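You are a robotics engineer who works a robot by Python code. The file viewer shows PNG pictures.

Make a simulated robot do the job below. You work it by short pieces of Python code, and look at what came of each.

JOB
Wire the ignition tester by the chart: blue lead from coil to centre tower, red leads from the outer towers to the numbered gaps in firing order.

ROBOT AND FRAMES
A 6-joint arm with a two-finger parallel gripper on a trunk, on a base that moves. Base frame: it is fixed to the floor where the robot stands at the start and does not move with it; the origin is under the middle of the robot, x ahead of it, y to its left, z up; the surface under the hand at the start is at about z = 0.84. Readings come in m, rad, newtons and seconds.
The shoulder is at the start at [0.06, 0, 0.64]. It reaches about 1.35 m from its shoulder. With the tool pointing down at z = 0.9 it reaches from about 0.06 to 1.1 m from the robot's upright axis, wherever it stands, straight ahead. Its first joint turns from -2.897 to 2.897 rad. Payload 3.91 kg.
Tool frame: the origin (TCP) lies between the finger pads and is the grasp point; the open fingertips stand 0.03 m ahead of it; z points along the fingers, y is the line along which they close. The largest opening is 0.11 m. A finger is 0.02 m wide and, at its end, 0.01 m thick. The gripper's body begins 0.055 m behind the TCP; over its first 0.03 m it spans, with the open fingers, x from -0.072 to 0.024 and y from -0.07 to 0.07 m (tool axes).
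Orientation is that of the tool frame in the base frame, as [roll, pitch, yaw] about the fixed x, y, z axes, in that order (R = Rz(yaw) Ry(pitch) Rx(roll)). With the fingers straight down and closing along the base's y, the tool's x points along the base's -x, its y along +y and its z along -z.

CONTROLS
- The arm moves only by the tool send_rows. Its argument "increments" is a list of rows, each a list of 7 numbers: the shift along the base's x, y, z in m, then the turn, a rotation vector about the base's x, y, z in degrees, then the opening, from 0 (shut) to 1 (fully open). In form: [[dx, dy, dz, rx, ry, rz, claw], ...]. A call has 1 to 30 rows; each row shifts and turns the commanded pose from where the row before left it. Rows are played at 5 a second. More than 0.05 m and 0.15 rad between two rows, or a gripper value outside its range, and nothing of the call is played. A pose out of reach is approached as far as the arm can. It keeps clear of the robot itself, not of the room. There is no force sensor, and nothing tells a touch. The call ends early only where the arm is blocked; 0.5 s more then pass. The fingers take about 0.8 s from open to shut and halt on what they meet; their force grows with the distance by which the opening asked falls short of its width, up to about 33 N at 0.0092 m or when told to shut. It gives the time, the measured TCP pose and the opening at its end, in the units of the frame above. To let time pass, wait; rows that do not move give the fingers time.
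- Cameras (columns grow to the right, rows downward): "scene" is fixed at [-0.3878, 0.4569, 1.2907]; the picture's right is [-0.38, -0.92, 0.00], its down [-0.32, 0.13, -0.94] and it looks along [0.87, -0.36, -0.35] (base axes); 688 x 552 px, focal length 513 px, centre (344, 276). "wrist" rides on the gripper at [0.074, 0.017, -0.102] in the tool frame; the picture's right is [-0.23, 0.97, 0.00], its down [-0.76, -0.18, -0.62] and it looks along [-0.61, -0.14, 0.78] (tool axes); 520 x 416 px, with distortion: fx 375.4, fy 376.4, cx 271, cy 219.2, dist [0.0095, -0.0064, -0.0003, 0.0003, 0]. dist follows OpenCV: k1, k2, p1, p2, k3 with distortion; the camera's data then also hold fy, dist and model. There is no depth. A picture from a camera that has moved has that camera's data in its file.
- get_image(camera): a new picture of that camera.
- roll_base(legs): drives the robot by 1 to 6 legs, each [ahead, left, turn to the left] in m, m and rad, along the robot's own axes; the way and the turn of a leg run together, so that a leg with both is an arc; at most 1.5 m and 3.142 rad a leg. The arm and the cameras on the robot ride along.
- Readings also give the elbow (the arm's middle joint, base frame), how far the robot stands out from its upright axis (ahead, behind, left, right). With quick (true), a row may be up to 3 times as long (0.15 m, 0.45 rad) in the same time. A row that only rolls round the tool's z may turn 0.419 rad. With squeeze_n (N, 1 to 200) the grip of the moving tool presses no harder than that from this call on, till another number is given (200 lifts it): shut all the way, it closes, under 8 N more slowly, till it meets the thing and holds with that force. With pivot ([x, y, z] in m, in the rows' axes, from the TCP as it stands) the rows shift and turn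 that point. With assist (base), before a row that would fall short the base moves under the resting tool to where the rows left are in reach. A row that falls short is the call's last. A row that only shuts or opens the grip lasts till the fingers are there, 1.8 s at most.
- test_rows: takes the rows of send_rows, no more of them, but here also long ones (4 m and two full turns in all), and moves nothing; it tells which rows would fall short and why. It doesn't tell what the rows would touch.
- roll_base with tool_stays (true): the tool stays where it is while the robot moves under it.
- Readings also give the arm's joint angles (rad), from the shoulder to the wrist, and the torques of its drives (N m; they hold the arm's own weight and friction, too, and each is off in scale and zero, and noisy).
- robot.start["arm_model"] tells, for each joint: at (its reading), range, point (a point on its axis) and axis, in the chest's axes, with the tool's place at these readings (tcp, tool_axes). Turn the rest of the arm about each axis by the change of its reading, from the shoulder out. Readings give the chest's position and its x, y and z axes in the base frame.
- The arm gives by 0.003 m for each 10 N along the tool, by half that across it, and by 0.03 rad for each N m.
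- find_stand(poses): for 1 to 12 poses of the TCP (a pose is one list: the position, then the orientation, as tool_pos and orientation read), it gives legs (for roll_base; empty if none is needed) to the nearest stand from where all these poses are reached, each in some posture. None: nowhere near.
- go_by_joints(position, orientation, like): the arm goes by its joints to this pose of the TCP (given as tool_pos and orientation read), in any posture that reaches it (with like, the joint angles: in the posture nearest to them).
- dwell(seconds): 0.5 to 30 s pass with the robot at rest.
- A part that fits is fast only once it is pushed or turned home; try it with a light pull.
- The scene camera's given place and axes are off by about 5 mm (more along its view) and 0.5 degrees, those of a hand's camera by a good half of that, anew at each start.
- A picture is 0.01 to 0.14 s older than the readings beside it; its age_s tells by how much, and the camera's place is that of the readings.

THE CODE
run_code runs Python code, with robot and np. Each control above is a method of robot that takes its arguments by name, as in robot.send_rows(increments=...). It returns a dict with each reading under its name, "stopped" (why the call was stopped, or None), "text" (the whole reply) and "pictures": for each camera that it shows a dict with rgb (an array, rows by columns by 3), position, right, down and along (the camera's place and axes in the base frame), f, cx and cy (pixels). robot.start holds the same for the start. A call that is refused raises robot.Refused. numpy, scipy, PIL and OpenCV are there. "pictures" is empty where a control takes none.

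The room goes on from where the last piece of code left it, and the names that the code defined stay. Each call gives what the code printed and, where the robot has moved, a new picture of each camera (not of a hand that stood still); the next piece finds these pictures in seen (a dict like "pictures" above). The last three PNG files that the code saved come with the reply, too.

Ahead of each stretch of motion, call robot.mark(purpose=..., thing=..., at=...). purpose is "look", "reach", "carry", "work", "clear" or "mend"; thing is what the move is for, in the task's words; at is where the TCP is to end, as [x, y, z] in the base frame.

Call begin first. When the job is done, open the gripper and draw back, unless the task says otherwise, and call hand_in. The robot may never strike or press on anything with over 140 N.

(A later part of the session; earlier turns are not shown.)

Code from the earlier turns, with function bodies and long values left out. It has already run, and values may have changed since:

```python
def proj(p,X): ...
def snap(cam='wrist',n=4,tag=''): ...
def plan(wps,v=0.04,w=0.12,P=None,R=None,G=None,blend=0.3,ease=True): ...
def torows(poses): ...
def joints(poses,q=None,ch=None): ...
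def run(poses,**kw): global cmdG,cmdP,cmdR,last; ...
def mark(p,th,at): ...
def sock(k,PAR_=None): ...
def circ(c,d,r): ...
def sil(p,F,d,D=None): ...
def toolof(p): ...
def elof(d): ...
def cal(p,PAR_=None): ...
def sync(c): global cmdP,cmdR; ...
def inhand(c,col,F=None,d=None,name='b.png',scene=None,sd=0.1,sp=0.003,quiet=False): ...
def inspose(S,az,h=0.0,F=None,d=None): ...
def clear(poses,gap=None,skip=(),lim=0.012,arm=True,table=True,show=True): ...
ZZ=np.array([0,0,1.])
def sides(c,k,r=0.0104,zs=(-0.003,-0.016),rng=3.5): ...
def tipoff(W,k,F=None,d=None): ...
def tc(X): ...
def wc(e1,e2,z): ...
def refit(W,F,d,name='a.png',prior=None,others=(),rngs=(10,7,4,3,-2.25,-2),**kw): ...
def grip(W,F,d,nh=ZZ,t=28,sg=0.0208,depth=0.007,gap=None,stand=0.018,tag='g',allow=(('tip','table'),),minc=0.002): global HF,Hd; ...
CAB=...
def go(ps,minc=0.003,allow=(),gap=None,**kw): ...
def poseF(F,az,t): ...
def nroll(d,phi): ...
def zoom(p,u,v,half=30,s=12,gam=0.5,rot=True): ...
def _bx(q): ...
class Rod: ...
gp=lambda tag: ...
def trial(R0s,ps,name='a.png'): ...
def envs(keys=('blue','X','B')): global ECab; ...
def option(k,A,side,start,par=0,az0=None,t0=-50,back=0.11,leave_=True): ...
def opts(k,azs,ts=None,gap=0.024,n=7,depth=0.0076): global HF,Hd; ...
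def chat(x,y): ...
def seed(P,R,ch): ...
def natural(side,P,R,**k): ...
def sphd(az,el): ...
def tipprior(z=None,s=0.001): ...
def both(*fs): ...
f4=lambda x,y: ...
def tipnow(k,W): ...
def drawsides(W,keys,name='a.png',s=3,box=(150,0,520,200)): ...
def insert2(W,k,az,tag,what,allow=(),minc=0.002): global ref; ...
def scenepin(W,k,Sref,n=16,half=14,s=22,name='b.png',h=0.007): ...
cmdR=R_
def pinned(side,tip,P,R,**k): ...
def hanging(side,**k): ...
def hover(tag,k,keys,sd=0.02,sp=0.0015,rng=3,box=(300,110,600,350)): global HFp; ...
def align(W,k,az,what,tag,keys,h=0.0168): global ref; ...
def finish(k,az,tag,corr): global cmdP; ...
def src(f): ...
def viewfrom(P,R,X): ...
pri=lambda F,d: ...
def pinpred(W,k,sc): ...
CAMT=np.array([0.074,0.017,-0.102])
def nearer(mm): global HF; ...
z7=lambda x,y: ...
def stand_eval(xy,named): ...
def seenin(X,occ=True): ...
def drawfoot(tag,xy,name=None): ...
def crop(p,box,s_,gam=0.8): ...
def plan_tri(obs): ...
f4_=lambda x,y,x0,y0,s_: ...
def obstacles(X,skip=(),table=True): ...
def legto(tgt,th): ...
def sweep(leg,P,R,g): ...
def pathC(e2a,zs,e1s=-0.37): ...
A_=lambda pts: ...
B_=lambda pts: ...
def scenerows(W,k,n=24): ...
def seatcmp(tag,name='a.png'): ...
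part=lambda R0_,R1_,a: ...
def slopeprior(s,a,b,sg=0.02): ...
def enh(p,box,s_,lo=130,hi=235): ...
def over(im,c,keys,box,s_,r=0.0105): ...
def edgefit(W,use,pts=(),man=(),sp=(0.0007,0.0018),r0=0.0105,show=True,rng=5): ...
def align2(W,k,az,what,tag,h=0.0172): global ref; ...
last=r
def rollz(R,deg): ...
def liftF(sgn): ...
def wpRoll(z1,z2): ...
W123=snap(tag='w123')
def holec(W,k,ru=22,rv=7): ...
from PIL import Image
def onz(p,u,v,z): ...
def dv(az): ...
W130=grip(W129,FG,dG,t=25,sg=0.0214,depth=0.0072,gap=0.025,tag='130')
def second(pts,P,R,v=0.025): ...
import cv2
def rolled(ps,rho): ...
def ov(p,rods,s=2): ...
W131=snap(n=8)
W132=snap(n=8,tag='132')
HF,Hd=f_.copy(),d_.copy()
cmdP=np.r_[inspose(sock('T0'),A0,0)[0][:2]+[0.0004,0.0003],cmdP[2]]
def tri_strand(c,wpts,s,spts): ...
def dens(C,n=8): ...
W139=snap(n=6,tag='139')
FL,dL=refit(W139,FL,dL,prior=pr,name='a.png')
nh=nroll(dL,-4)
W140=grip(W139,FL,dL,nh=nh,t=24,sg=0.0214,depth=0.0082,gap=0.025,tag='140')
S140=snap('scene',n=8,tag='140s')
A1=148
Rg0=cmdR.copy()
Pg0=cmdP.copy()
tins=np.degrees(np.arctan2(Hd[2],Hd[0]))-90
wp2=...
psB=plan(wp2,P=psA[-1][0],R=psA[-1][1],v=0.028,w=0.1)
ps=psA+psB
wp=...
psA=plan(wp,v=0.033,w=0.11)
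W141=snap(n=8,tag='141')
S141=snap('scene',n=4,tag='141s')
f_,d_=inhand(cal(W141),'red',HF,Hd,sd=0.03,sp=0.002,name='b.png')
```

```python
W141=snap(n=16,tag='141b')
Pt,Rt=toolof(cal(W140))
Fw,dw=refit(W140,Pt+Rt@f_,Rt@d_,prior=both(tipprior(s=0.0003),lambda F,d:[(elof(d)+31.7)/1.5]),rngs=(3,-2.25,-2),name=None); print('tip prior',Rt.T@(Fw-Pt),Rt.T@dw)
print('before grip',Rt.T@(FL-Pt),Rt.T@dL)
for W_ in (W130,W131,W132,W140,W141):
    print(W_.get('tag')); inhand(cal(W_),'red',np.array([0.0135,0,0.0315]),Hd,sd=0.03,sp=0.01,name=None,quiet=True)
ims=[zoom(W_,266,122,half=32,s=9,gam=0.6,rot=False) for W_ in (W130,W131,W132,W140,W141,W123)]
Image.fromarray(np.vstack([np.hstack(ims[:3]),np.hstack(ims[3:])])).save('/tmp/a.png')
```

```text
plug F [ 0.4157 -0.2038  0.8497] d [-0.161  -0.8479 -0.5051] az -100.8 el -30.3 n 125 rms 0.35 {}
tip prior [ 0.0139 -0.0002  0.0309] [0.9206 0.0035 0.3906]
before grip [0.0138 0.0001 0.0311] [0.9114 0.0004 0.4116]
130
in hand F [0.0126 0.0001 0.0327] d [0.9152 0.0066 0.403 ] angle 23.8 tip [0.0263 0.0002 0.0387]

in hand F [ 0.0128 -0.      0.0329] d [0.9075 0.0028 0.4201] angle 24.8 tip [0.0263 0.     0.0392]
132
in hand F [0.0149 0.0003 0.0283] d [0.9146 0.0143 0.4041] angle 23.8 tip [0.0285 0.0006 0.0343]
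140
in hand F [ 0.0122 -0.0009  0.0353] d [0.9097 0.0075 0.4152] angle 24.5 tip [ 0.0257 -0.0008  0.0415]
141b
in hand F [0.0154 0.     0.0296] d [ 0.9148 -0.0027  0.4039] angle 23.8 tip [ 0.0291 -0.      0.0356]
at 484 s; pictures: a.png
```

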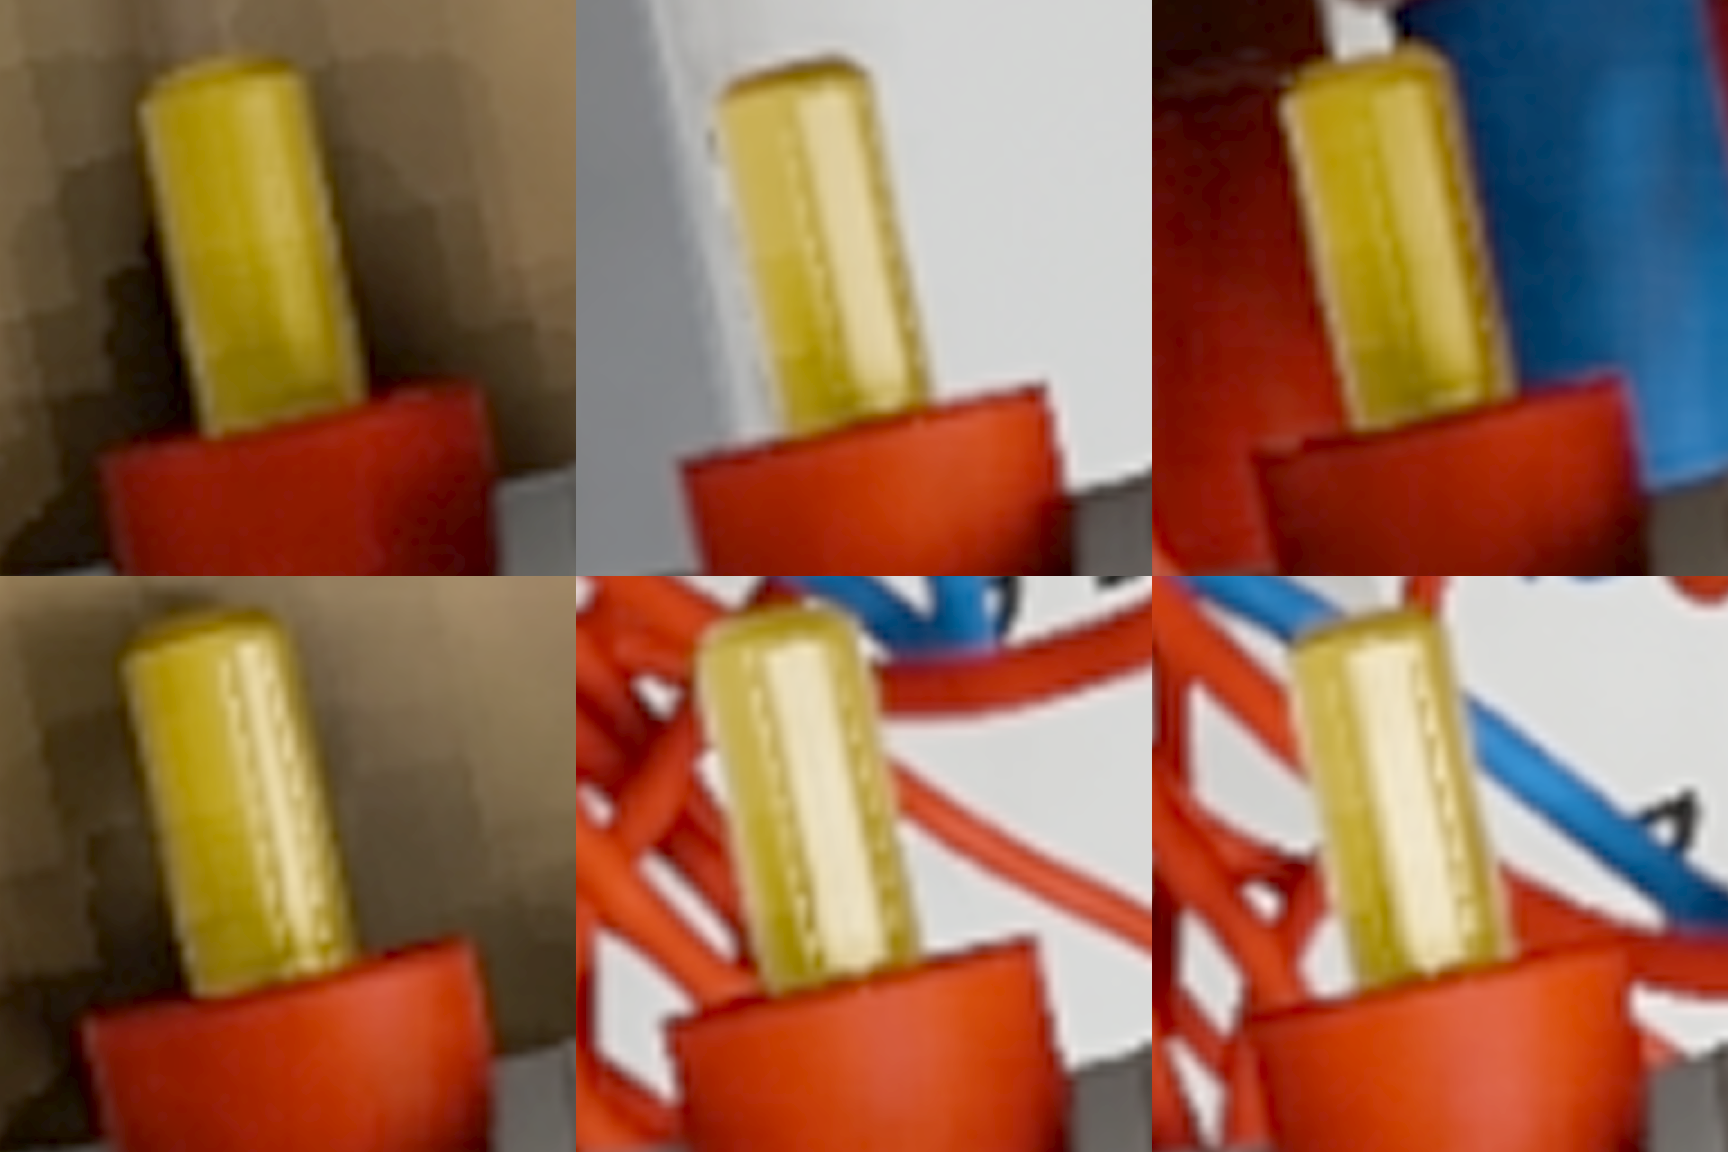

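```python
from scipy.ndimage import map_coordinates
def bodyw(W_,F,d,ss=(0.0008,0.0016,0.0024,0.0032)):
    c=cal(W_); Pt,Rt=toolof(c); Fw,dw=Pt+Rt@F,Rt@d; out=[]
    G=(W_['rgb'][...,1].astype(float)/255)**2.2
    for s_ in ss:
        X=Fw-dw*s_; v=X-c['position']; n=np.cross(dw,v); n/=np.linalg.norm(n); e=[]
        for sg in(1,-1):
            a=proj(c,X+sg*n*0.0072)[0]; b=proj(c,X+sg*n*0.0097)[0]; t=np.linspace(0,1,61); U=a+np.outer(t,b-a)
            g=map_coordinates(G,[U[:,1],U[:,0]],order=1); lo=g[:8].mean(); hi=g[-12:].mean()
            fr=np.clip((g-lo)/(hi-lo),-0.3,1.3); e.append((0.0072+0.0025*(1-fr.mean()),hi))
        out.append([e[0][0]*1000,e[1][0]*1000,(e[0][0]+e[1][0])*1000,e[0][1],e[1][1]])
    return np.round(out,3)
Ft=np.array([0.0129,0,0.0328]); dt=np.array([0.9029,0.0008,0.4298]); v=CAMT-(Ft+dt*0.01); Ft=Ft+v/np.linalg.norm(v)*0.0011; print(Ft)
print(bodyw(W131,Ft,dt))
F2_=np.array([0.0141,-0.0001,0.0310]); d2_=np.array([0.912,-0.002,0.410]); d2_/=np.linalg.norm(d2_)
print(bodyw(W141,F2_,d2_))
for W_,F,d in((W131,Ft,dt),(W141,F2_,d2_)):
    c=cal(W_); Pt,Rt=toolof(c); print(np.linalg.norm(Pt+Rt@F-c['position']),proj(c,[Pt+Rt@F,Pt+Rt@(F+d*0.0149)]).round(2))
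print(CAMT)
```

```text
[0.0133 0.0001 0.0318]
[[ 8.438  8.304 16.743  0.092  0.522]
 [ 8.47   8.389 16.859  0.091  0.519]
 [ 8.485  8.316 16.8    0.09   0.517]
 [ 8.48   8.423 16.903  0.091  0.518]]
[[ 8.583  8.427 17.01   0.519  0.568]
 [ 8.448  8.423 16.871  0.462  0.567]
 [ 8.12   8.403 16.524  0.088  0.565]
 [ 7.966  8.43  16.397  0.004  0.568]]
0.1512878577853151 [[265.68 136.61]
 [257.61  97.63]]
0.15026738726611616 [[264.61 135.76]
 [256.23  96.45]]
[ 0.074  0.017 -0.102]
at 484 s; pictures: none, as the robot has not moved
```

```python
HF,Hd=inhand(cal(W141),'red',np.array([0.0143,0,0.0303]),d2_,sd=0.01,sp=0.00008,name=None)
tins=np.degrees(np.arctan2(Hd[2],Hd[0]))-90
sync(cal(W141))
wp2=[(*poseF(wc(-0.245,0.0,1.095),158,-60),0),(*poseF(wc(-0.21,0.10,1.005),A1,tins),0),(*inspose(sock('G1'),A1,0.023),0)]
psB=plan(wp2,v=0.028,w=0.1); print(len(psB))
r=go(psB)
W142=snap(n=10,tag='142'); S142=snap('scene',n=6,tag='142s')
drawsides(W142,['G1','G2','G3','G4'],box=(100,0,420,200))
Image.fromarray(np.array(crop(S142,(200,100,460,340),4,0.8))).save('/tmp/b.png')
```

```text
plug F [0.2124 0.1587 1.1835] d [-0.2341  0.0171 -0.9721] az 175.8 el -76.4 n 131 rms 0.26 {}
in hand F [ 0.015  -0.0001  0.0306] d [ 0.9115 -0.0034  0.4112] angle 24.3 tip [ 0.0286 -0.0002  0.0367]
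sync [ 0.1  1.2 -1.3] [-0.2  -0.13  0.2 ]
15
close: 
t 487.5 stopped None pos [0.4326 0.2503 0.9961] err mm [ 1.1 -1.5 -1.3] rot err deg [ 0.02 -0.28  0.06] gap 0.0148 q [-61.  11.  98. -67.  84. 108.]
at 487 s; pictures: scene, wrist, a.png, b.png
```

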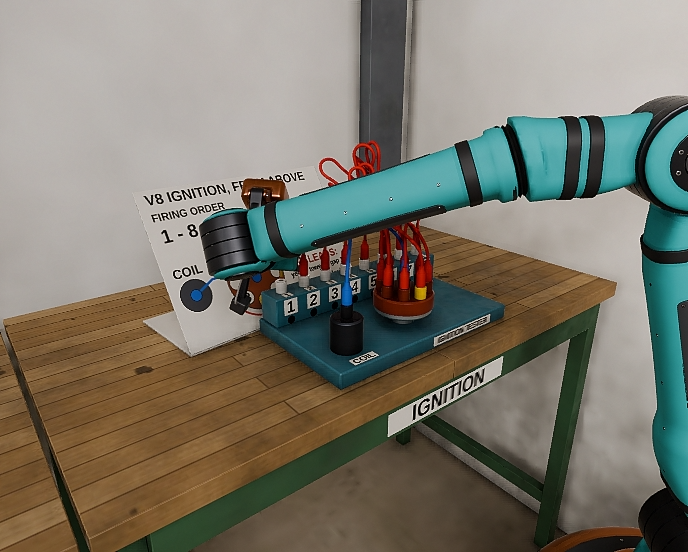

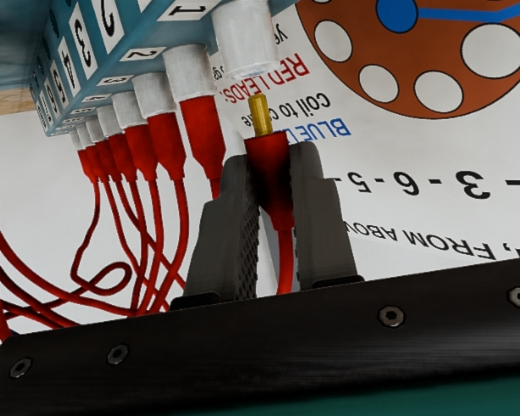

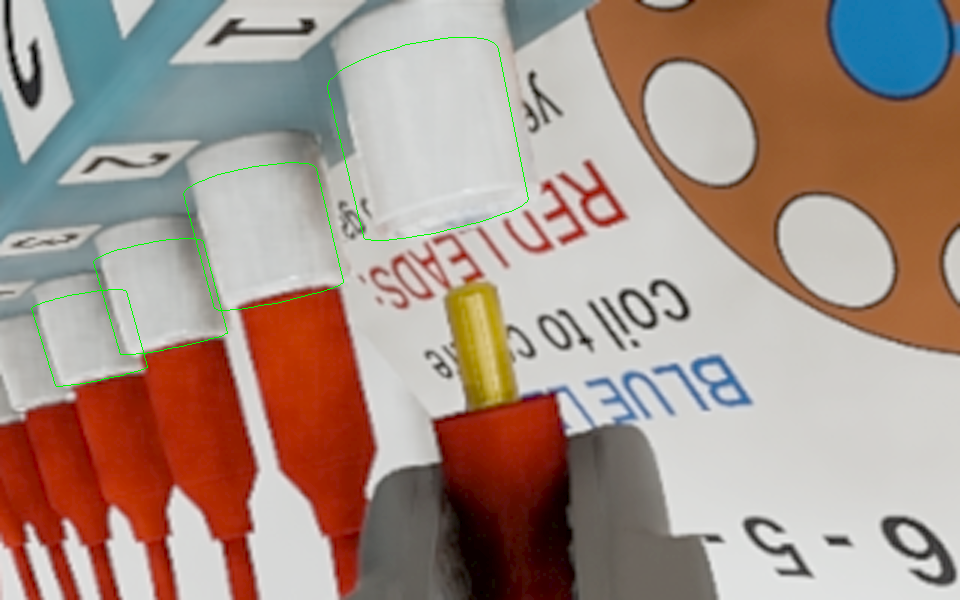

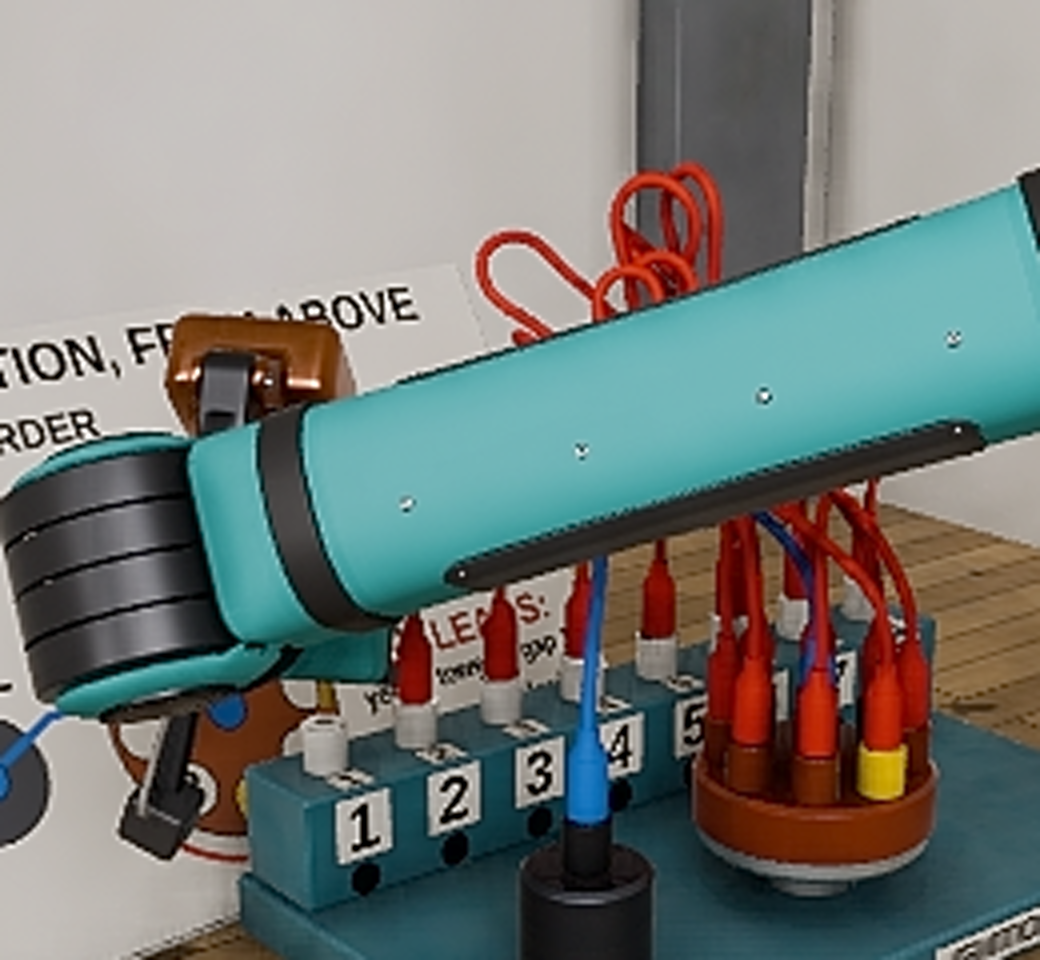

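```python
W142=snap(n=20,tag='142b'); c=cal(W142)
for k in ['G1','G2','G3','G4']: print(k,proj(c,sock(k))[0].round(1),[None if x is None else (x[0].round(1),round(x[1],2),x[2],round(x[3],2)) for x in sides(c,k,r=0.0105,rng=5)])
box=(190,0,300,100); g=W142['rgb'][box[1]:box[3],box[0]:box[2]].astype(np.float32)
g=np.clip((g-150)/(225-150),0,1)*255
Image.fromarray(cv2.resize(g.astype(np.uint8),None,fx=9,fy=9,interpolation=cv2.INTER_CUBIC)).save('/tmp/a.png')
```

```text
G1 [248.6  75.1] [(array([271.2,  27.3]), np.float64(3.14), np.int64(6), np.float64(0.19)), (array([217. ,  46.9]), np.float64(-4.11), np.int64(10), np.float64(0.41))]
G2 [193.1  99.8] [(array([213.7,  76.3]), np.float64(3.35), np.int64(7), np.float64(0.44)), (array([169. ,  83.8]), np.float64(-3.26), np.int64(15), np.float64(0.6))]
G3 [158.1 115.5] [(array([171.3,  91.9]), np.float64(0.71), np.int64(12), np.float64(0.69)), (array([137.3, 101.8]), np.float64(-2.57), np.int64(16), np.float64(0.77))]
G4 [133.9 126.2] [(array([140.9, 106.6]), np.float64(-3.5), np.int64(11), np.float64(0.2)), (array([115.7, 114.9]), np.float64(-1.99), np.int64(16), np.float64(0.67))]
at 487 s; pictures: a.png
```

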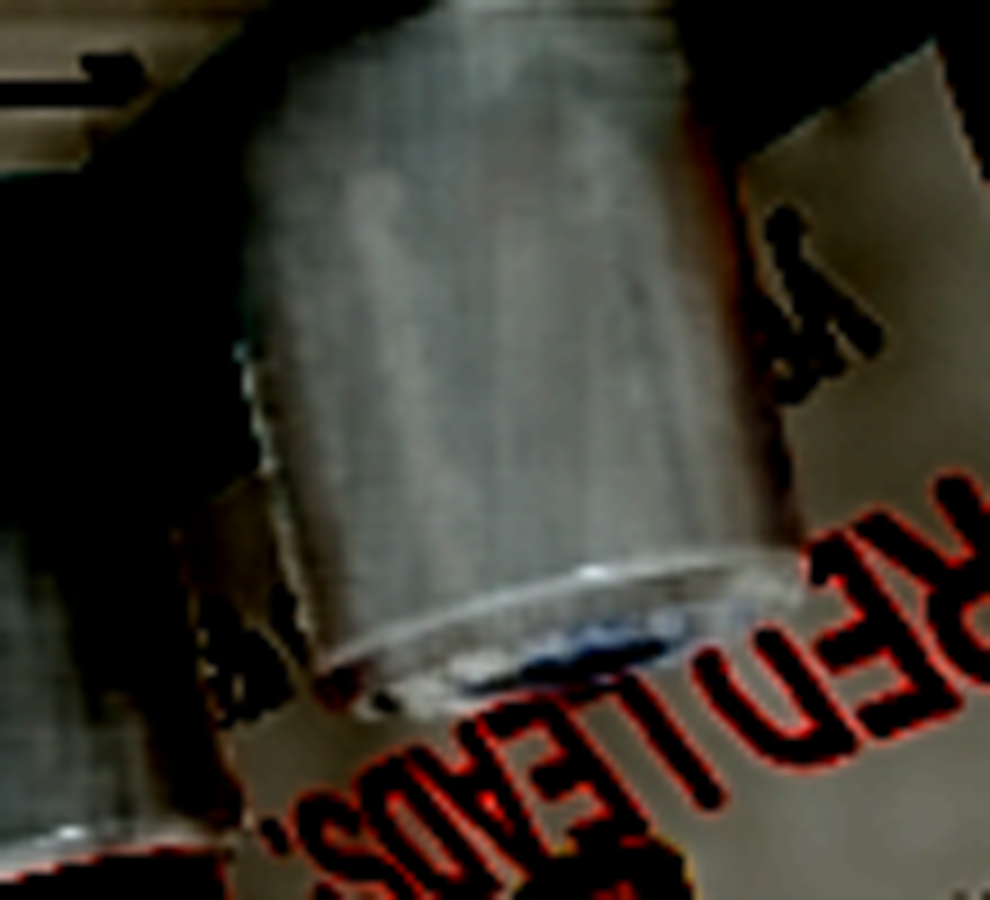

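```python
edgefit(W142,use=[('G1',1),('G2',1),('G3',1),('G4',1)],man=[('G1',278.05,55.06),('G1',272.3,22.8)],pts=[('G1',252.8,73.4,0.7)],rng=6)
tipoff(W142,'G1'); c=cal(W142)
box=(100,0,300,135)
Image.fromarray(over(enh(W142,box,5,lo=90,hi=230),c,['G1','G2','G3','G4'],box,5)).save('/tmp/a.png')
Sx=scenerows(W142,'G1')
```

```text
G1/m -0.10 g0.1; G1/m 0.12 g0.1; G1/1 0.00 g0.7; G2/1 -0.04 g0.7; G3/1 -0.00 g0.9; G4/1 0.06 g0.7; G1 [-0.   0.1] 
 [-1.67  0.39  0.45 -0.2   0.7  -0.22 10.5 ] +- [0.19 0.36 0.48]
G1 tip - hole mm [ 1.1 -1.7  7.2] face z 22.1 axis [ 0.004 -0.    -1.   ]
[[281.02, 270.32], [281.14, 272.9], [281.24, 274.97], [280.72, 279.99], [280.97, 285.1]]
     [275 276 277 278 279 280 281 282 283 284 285 286 287]
269 [16 17 16 17 17 22 21 22 21 23 28 33 38] [ -2  -2   0   2   0  -4  -8  -9 -11]
270 [127 127 133 113  10  45  19  12  40  54   6   8   8] [10 12 12 26 22 12  8  2  1]
271 [132 132 132 152  49  81  77  50 113 177 168 169 170] [15 19 32 49 50 37 21 13 10]
272 [128 125 126 143  40  71  69  44  37 156 140 139 137] [16 22 38 58 63 48 28 16 14]
273 [127 125 125 140  72  64  75  48  18 148 142 139 137] [16 22 38 60 66 52 23 18 14]
274 [126 123 123 137  71  63  76  50  23 147 145 137 136] [17 22 37 59 66 54 29 20 15]
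275 [129 125 126 143  81  70  74  52  31  63 154 139 135] [16 20 36 56 64 54 36 22 15]
276 [133 153 146 138  20  71  67  56  33  61 157 138 137] [16 20 26 50 57 50 36 22 16]
277 [  6  16   5   7  23  26  27  30  28  27 158 138 137] [ 8 12 30 35 36 40 32 22 16]
278 [ 33  26  27  25 100  83  75  67  80  21 156 139 136] [19 19 24 28 30 29 24 19 15]
279 [ 18  25 163 210 181 147 143 141 160 163 138 140 136] [16 14 16 18 18 18 17 15 14]
280 [ 88 197 177 127  22  26  28  24  97 139 128 116 141] [13 11 12 12 12 13 13 14 14]
281 [185 152 154 174 163 150 156 155 154 148  64  99 140] [12 11 12 11 12 12 12 12 13]
282 [150 153 105 111 131 142 140 125 133 162 122 115 134] [11 11 11 11 12 11 11 11 12]
283 [129 162 169 173 164 165 158 166 146 127 130 105 144] [10 10 10 10  9 10 10 10 11]
at 487 s; pictures: a.png, b.png
```

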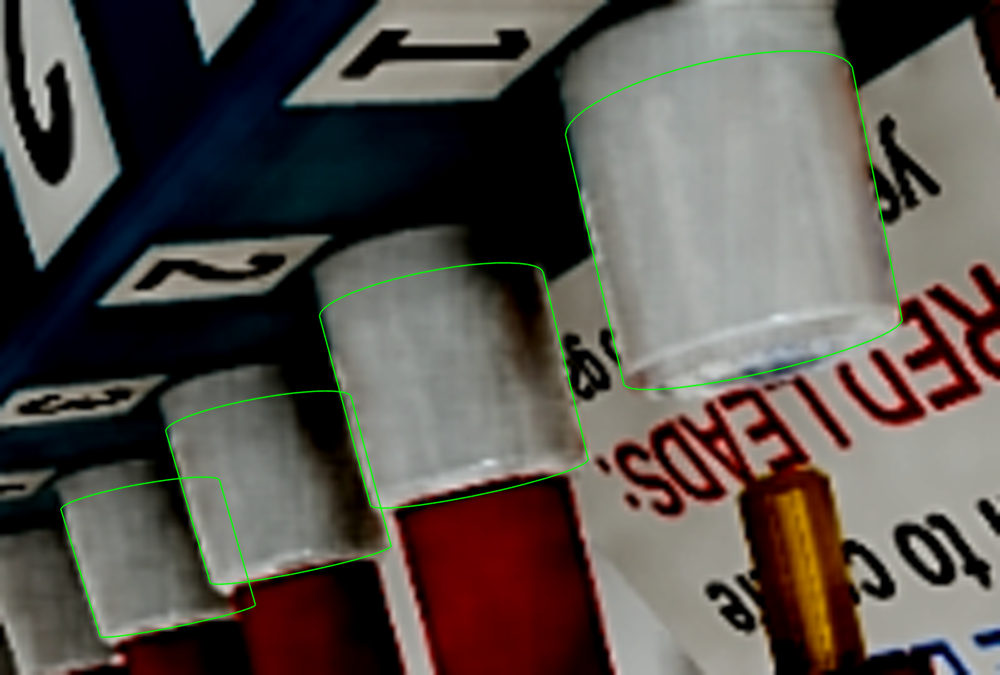

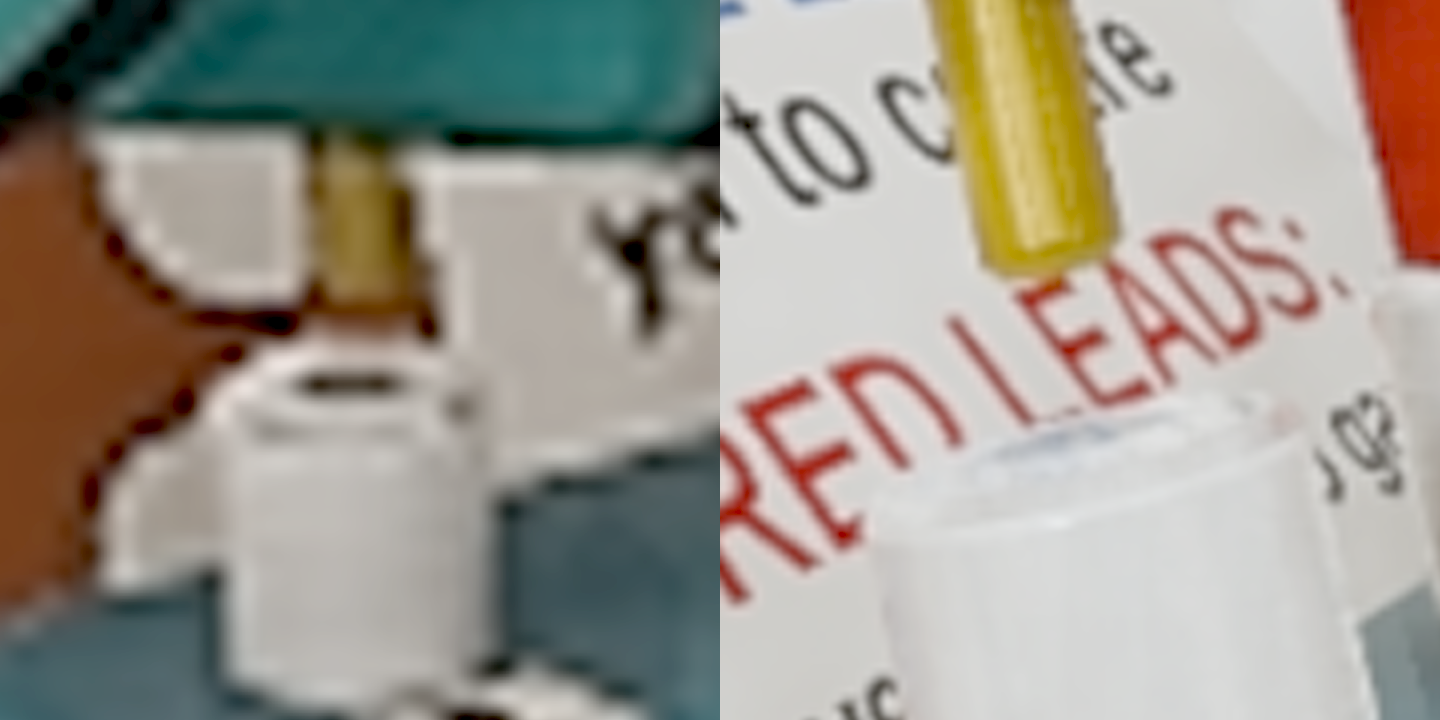

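```python
W143=align2(W142,'G1',A1,'other plug of the last red lead into gap 1','143',h=0.0182)
W143=snap(n=20,tag='143b'); c=cal(W143)
for k in ['G1','G2','G3','G4']: print(k,proj(c,sock(k))[0].round(1),[None if x is None else (x[0].round(1),round(x[1],2),x[2],round(x[3],2)) for x in sides(c,k,r=0.0105,rng=5)])
box=(190,10,300,110)
Image.fromarray(enh(W143,box,9,lo=150,hi=225)).save('/tmp/a.png')
```

```text
sync [ 0.9 -1.7 -0.9] [-0.02 -0.26  0.15]
close: 
t 488.5 stopped None pos [0.4301 0.2533 0.9932] err mm [-1.4  1.5  0.6] rot err deg [ 0.29  0.22 -0.21] gap 0.0148 q [-61.  11.  98. -66.  84. 108.]
G1 [251.7  83.1] [(array([276.6,  50.1]), np.float64(2.97), np.int64(11), np.float64(0.32)), (array([220.7,  60.1]), np.float64(-2.9), np.int64(8), np.float64(0.57))]
G2 [197.3 106.2] [(array([212.1,  68.9]), np.float64(1.51), np.int64(3), np.float64(0.48)), (array([172.7,  89.8]), np.float64(-2.31), np.int64(16), np.float64(0.64))]
G3 [162.7 120.9] [(array([175. ,  98.7]), np.float64(-0.3), np.int64(13), np.float64(0.76)), (array([141.8, 107.7]), np.float64(-1.82), np.int64(16), np.float64(0.74))]
G4 [138.7 131.1] [(array([145.5, 112.5]), np.float64(-3.73), np.int64(12), np.float64(0.14)), (array([120.5, 120. ]), np.float64(-1.45), np.int64(16), np.float64(0.7))]
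at 488 s; pictures: scene, wrist, a.png
```

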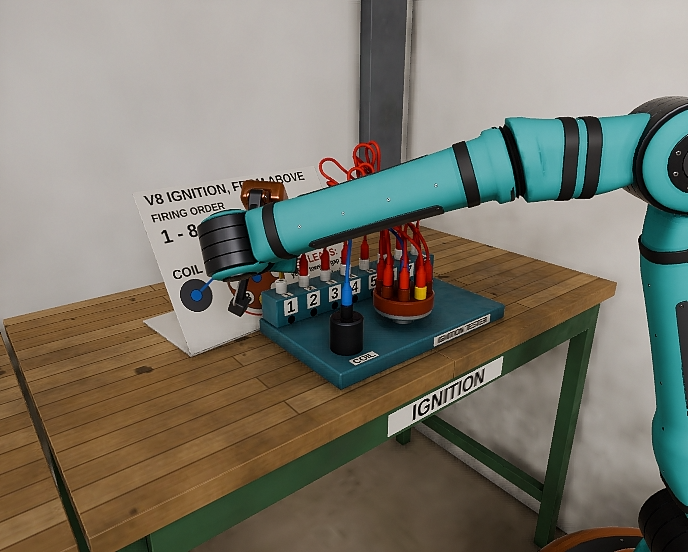

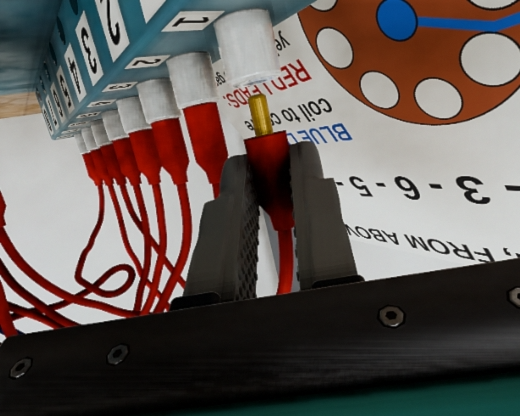

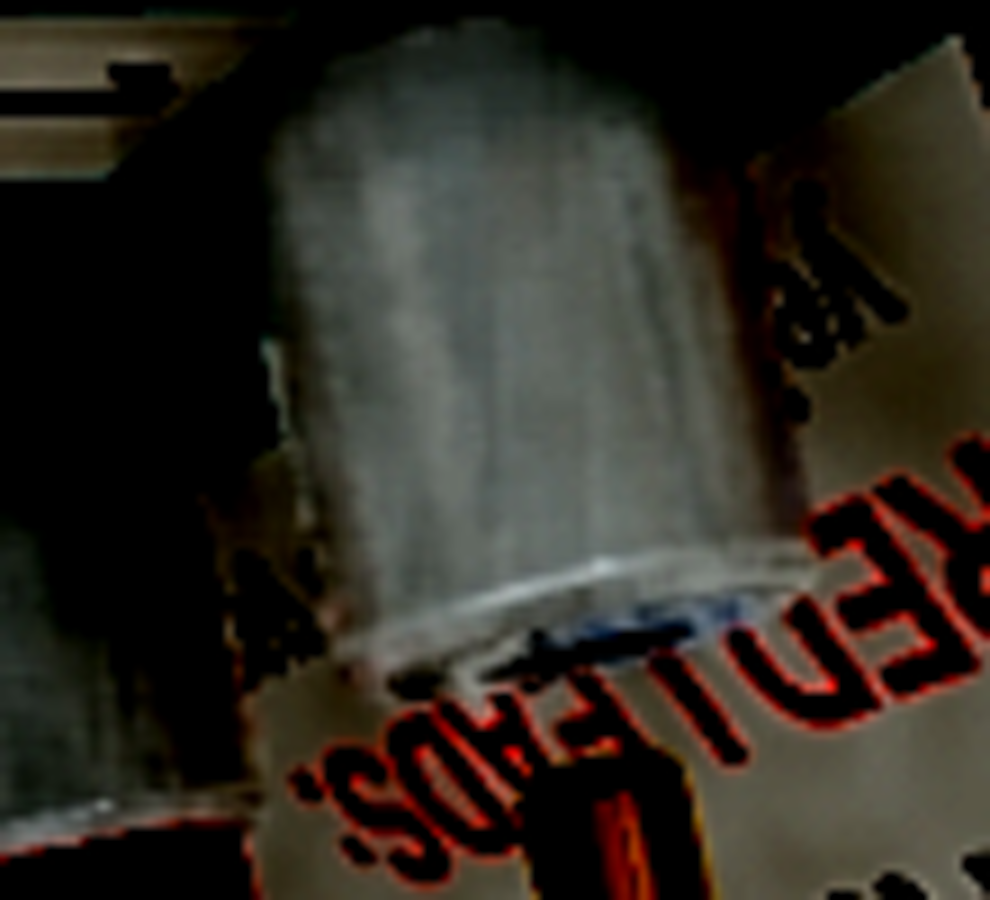

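```python
edgefit(W143,use=[('G1',1),('G2',1),('G3',1),('G4',1)],man=[('G1',279.3,61.7),('G1',273.4,29.5)],pts=[('G1',255.05,81.7,0.7)],rng=6)
tipoff(W143,'G1'); c=cal(W143)
box=(100,0,300,135)
Image.fromarray(over(enh(W143,box,5,lo=90,hi=230),c,['G1','G2','G3','G4'],box,5)).save('/tmp/a.png')
Sx=scenerows(W143,'G1')
print(cmdP-inspose(sock('G1'),A1,0)[0])
```

```text
G1/m -0.02 g0.1; G1/m 0.13 g0.1; G1/1 0.04 g0.6; G2/1 -0.04 g0.7; G3/1 -0.00 g0.8; G4/1 0.03 g0.7; G1 [-0.3  0.1] 
 [-1.1   0.26  0.47 -0.32 -0.22 -0.29 10.53] +- [0.19 0.36 0.48]
G1 tip - hole mm [-0.9 -0.2  4.6] face z 19.4 axis [-0.003  0.004 -1.   ]
[[280.6, 272.16], [280.71, 274.75], [280.81, 276.82], [280.72, 279.99], [280.97, 285.1]]
     [275 276 277 278 279 280 281 282 283 284 285 286 287]
271 [ 9 10  8 16 19 24 28 35 37 37 36 38 41] [  0   4   8   8   3  -3  -8 -12 -14]
272 [157 160 131 124  70  75  26  39  31  52  39  45  54] [14 22 36 40 30 20 10  4  2]
273 [130 130 135 137  78  84  49  47  25 177 169 166 160] [19 33 54 64 54 39 24 14 12]
274 [126 126 129 131  73  82  51  46  21 155 150 143 139] [20 34 59 72 62 49 28 20 15]
275 [132 129 133 136  72  85  52  45  28  67 157 143 136] [18 34 60 74 62 52 36 22 16]
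276 [140 159 155 110  76  85  51  51  32  65 161 140 138] [18 34 60 72 62 52 36 24 16]
277 [  7  18   6   7  80  87  52  44  32  29 162 142 136] [10 11 54 64 58 46 34 22 16]
278 [ 37  30  27  25 114  58  45  68  77  22 157 141 133] [23 27 38 44 42 34 26 20 16]
279 [ 21  26 152 201 165 120 132 127 153 154 136 139 131] [18 18 20 22 20 19 18 15 15]
280 [ 90 190 165 119   9   7  17   7  84 145 118 113 141] [14 12 12 10 10  8 13 13 14]
281 [186 161 172 165 165 126 136 152 145 132 108  91 130] [12 11 10 10 10 10 11 12 12]
282 [165  95  97 104 139 136 130 120 156 177 139 120 125] [10 10 10 10 10 10 10 10 12]
283 [140 180 184 185 175 173 167 174 150 130 133 110 133] [10  8  8  8  8  8 10 10 11]
[0.     0.     0.0182]
at 488 s; pictures: a.png, b.png
```

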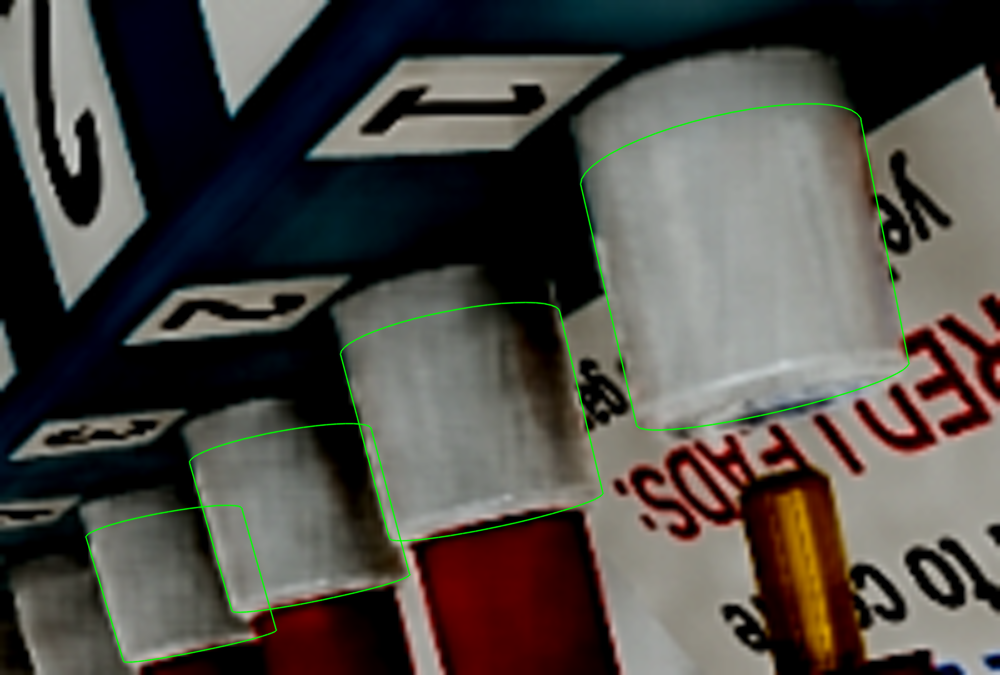

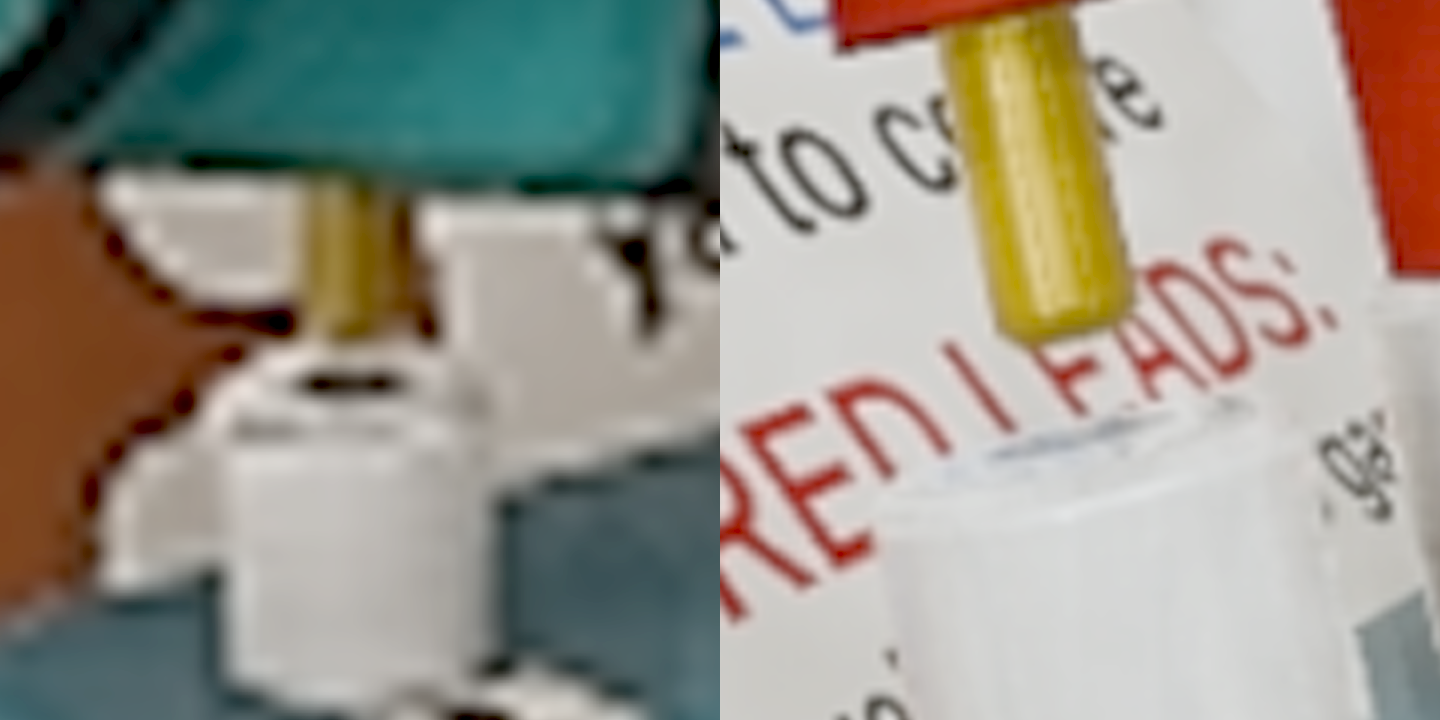

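```python
Pa=cmdP.copy()
P1=Pa+np.array([0.85,0.15,-1.6])/1000; P2=Pa+np.array([0.85,0.15,-3.3])/1000
r=run([(P1,cmdR,0),(P2,cmdR,0),(P2,cmdR,0)]); ref=last
W144=snap(n=20,tag='144'); c=cal(W144)
for k in ['G1','G2','G3','G4']: print(k,proj(c,sock(k))[0].round(1),[None if x is None else (x[0].round(1),round(x[1],2),x[2],round(x[3],2)) for x in sides(c,k,r=0.0105,rng=5)])
box=(190,20,300,120)
Image.fromarray(enh(W144,box,9,lo=150,hi=225)).save('/tmp/a.png')
```

```text
t 489.4 stopped None pos [0.4326 0.2526 0.9897] err mm [0.3 0.6 0.4] rot err deg [ 0.23  0.13 -0.21] gap 0.0148 q [-61.  11.  98. -66.  84. 109.]
G1 [252.6  91.6] [(array([278.6,  59.2]), np.float64(3.72), np.int64(11), np.float64(0.2)), None]
G2 [197.9 112.7] [(array([217.5,  90. ]), np.float64(2.78), np.int64(10), np.float64(0.42)), (array([174.2,  96.2]), np.float64(-3.27), np.int64(16), np.float64(0.68))]
G3 [163.1 126.2] [(array([176.5, 104.6]), np.float64(0.51), np.int64(14), np.float64(0.84)), (array([143. , 112.9]), np.float64(-2.62), np.int64(16), np.float64(0.73))]
G4 [139.1 135.5] [(array([146.5, 118.2]), np.float64(-3.5), np.int64(14), np.float64(0.19)), (array([121.4, 124.4]), np.float64(-2.1), np.int64(16), np.float64(0.7))]
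at 490 s; pictures: scene, wrist, a.png
```

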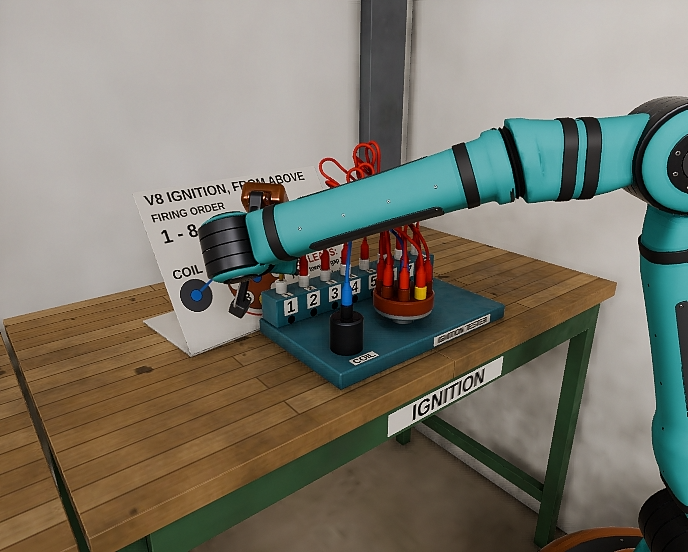

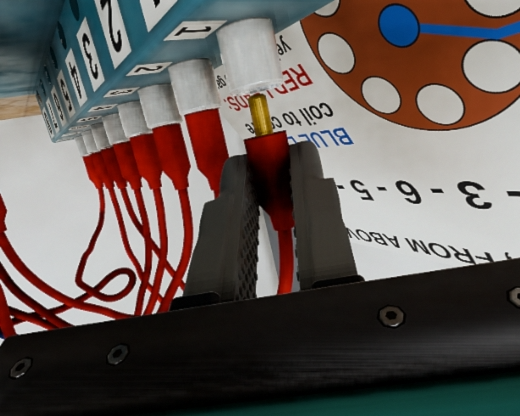

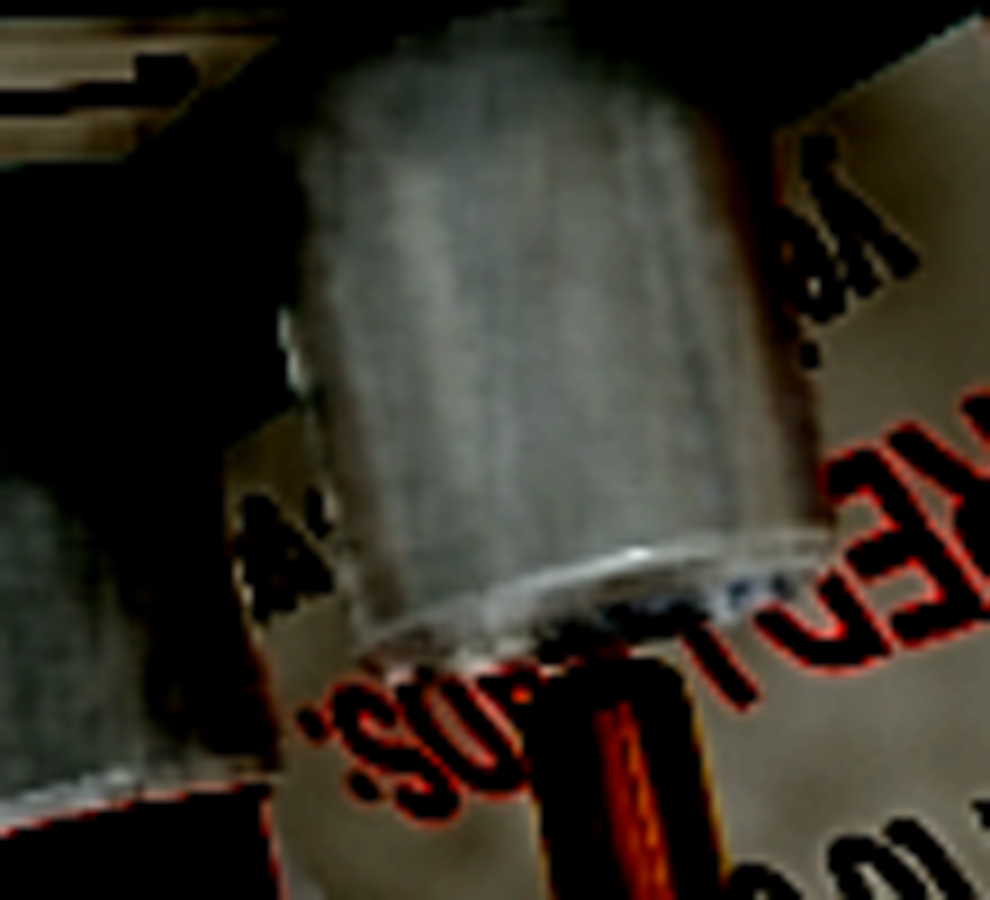

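```python
edgefit(W144,use=[('G1',1),('G2',1),('G3',1),('G4',1)],man=[('G1',280.8,67.3),('G1',275.3,37.3)],pts=[('G1',256.7,89.3,0.8)],rng=6)
tipoff(W144,'G1'); c=cal(W144)
box=(100,0,300,135)
Image.fromarray(over(enh(W144,box,5,lo=90,hi=230),c,['G1','G2','G3','G4'],box,5)).save('/tmp/a.png')
Sx=scenerows(W144,'G1')
```

```text
G1/m -0.06 g0.1; G1/m 0.08 g0.1; G1/1 -0.01 g0.5; G2/1 -0.01 g0.8; G3/1 0.01 g0.8; G4/1 0.03 g0.7; G1 [0.  0.2] 
 [-1.63  0.55  0.5  -0.36  0.43 -0.22 10.5 ] +- [0.19 0.38 0.48]
G1 tip - hole mm [-0.2 -1.   1.6] face z 16.5 axis [-0.003  0.004 -1.   ]
[[280.96, 273.49], [281.08, 276.08], [281.17, 278.14], [280.72, 279.99], [280.97, 285.1]]
     [275 276 277 278 279 280 281 282 283 284 285 286 287]
272 [17 20 20 22 27 30 36 41 48 51 53 58 63] [-10  -8 -10 -10 -14 -16 -19 -20 -21]
273 [72 27 37 50 26 14 16 13 20 18 18 24 28] [ 4  6 12 14 11  4 -1 -4 -6]
274 [147 149 152 163  86  80  66  47  22 117 158 150 113] [14 20 34 42 41 31 19 11  9]
275 [135 131 132 147  76  67  66  38  35  73 164 149 146] [18 26 46 60 59 46 30 19 14]
276 [140 158 154 113  54  70  60  38  38  65 161 139 138] [18 30 50 65 63 47 34 21 16]
277 [  7  17   6   8  57  71  58  37  38  29 164 140 135] [10 13 50 64 61 46 33 22 16]
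278 [ 38  31  28  30  49  65  62  27  77  27 162 143 133] [24 31 46 58 54 34 28 19 16]
279 [ 23  24 135 194  94  63  51  21 110 120 119 143 128] [22 24 34 42 40 26 21 17 15]
280 [ 91 170 158 106   9  12  12   4  73 103  77 105 142] [16 16 12 16 16  6 15 14 14]
281 [187 142 153 153 140 101 119 117 120 100  95  98 122] [13 14 14 15 15 12 12 13 13]
282 [163 111 103 119 131 130 125 105 108 154 131 121 120] [12 12 12 11 12 10 11 11 12]
283 [137 171 178 179 172 171 164 177 156 135 136 112 125] [10 10 10 10  9  8 10 10 11]
at 490 s; pictures: a.png, b.png
```

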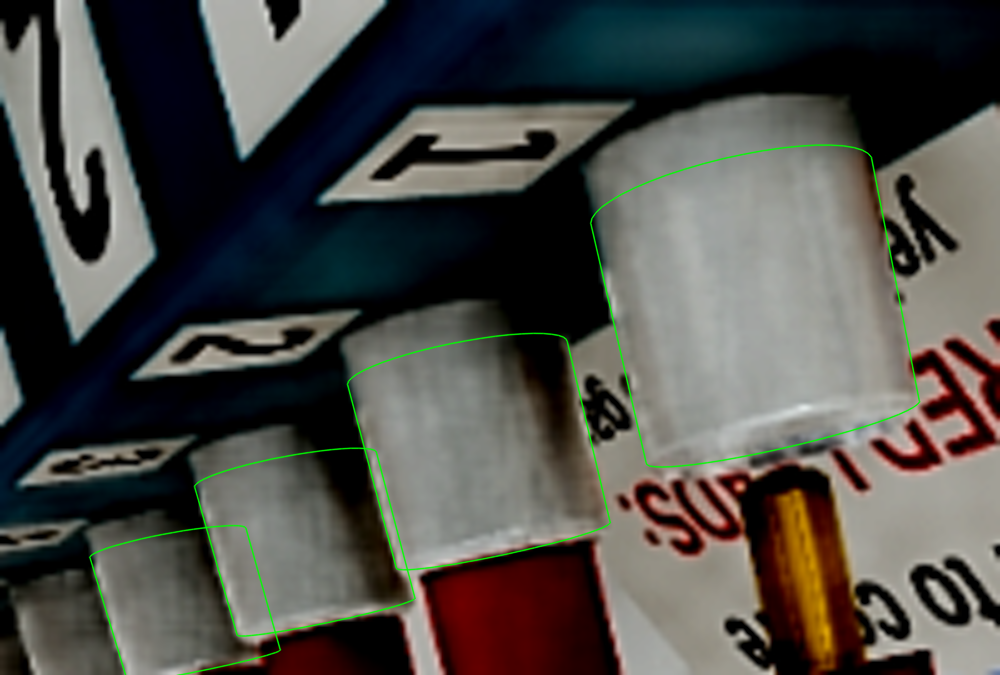

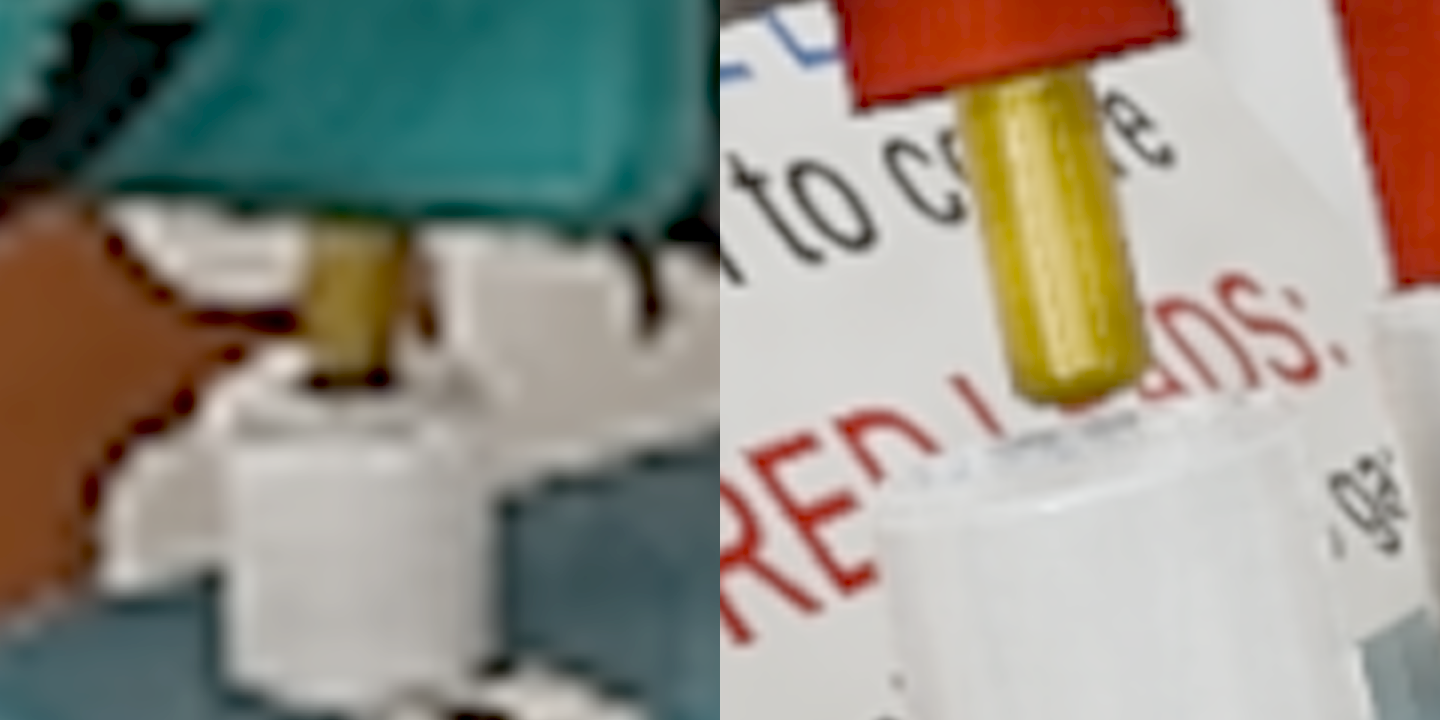

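```python
c=cal(W144); Pt,Rt=toolof(c); Fw,dw=Pt+Rt@HF,Rt@Hd
print(proj(c,[Fw,Fw+dw*0.0149,Fw+dw*0.0165,sock('G1'),sock('G1')+[0,0,0.0016]]).round(2))
box=(215,60,300,150); s_=10
im=enh(W144,box,s_,lo=20,hi=225)
for X in sil(c,Fw,dw): cv2.polylines(im,[np.round(((np.array(X)-box[:2]+0.5)*s_-0.5)*8).astype(np.int32)],True,(255,0,255),1,cv2.LINE_AA,3)
over(im,c,['G1'],box,s_)
for r_ in(0.0037,0.0047): cv2.polylines(im,[np.round(((proj(c,circ(sock('G1'),ZZ,r_))-box[:2]+0.5)*s_-0.5)*8).astype(np.int32)],True,(0,255,255),1,cv2.LINE_AA,3)
Image.fromarray(im).save('/tmp/a.png')
print(inhand(c,'red',HF,Hd,sd=0.02,sp=0.0003,name='b.png'))
```

```text
[[264.   134.13]
 [255.51  94.55]
 [254.57  90.18]
 [256.75  89.47]
 [257.68  93.86]]
plug F [0.4497 0.2393 0.9647] d [ 0.0017  0.001  -1.    ] az 31.5 el -89.9 n 135 rms 0.24 {}
in hand F [ 0.015  -0.0001  0.0306] d [ 0.9095 -0.0033  0.4157] angle 24.6 tip [ 0.0286 -0.0001  0.0368]
(array([ 0.015 , -0.0001,  0.0306]), array([ 0.9095, -0.0033,  0.4157]))
at 490 s; pictures: a.png, b.png
```

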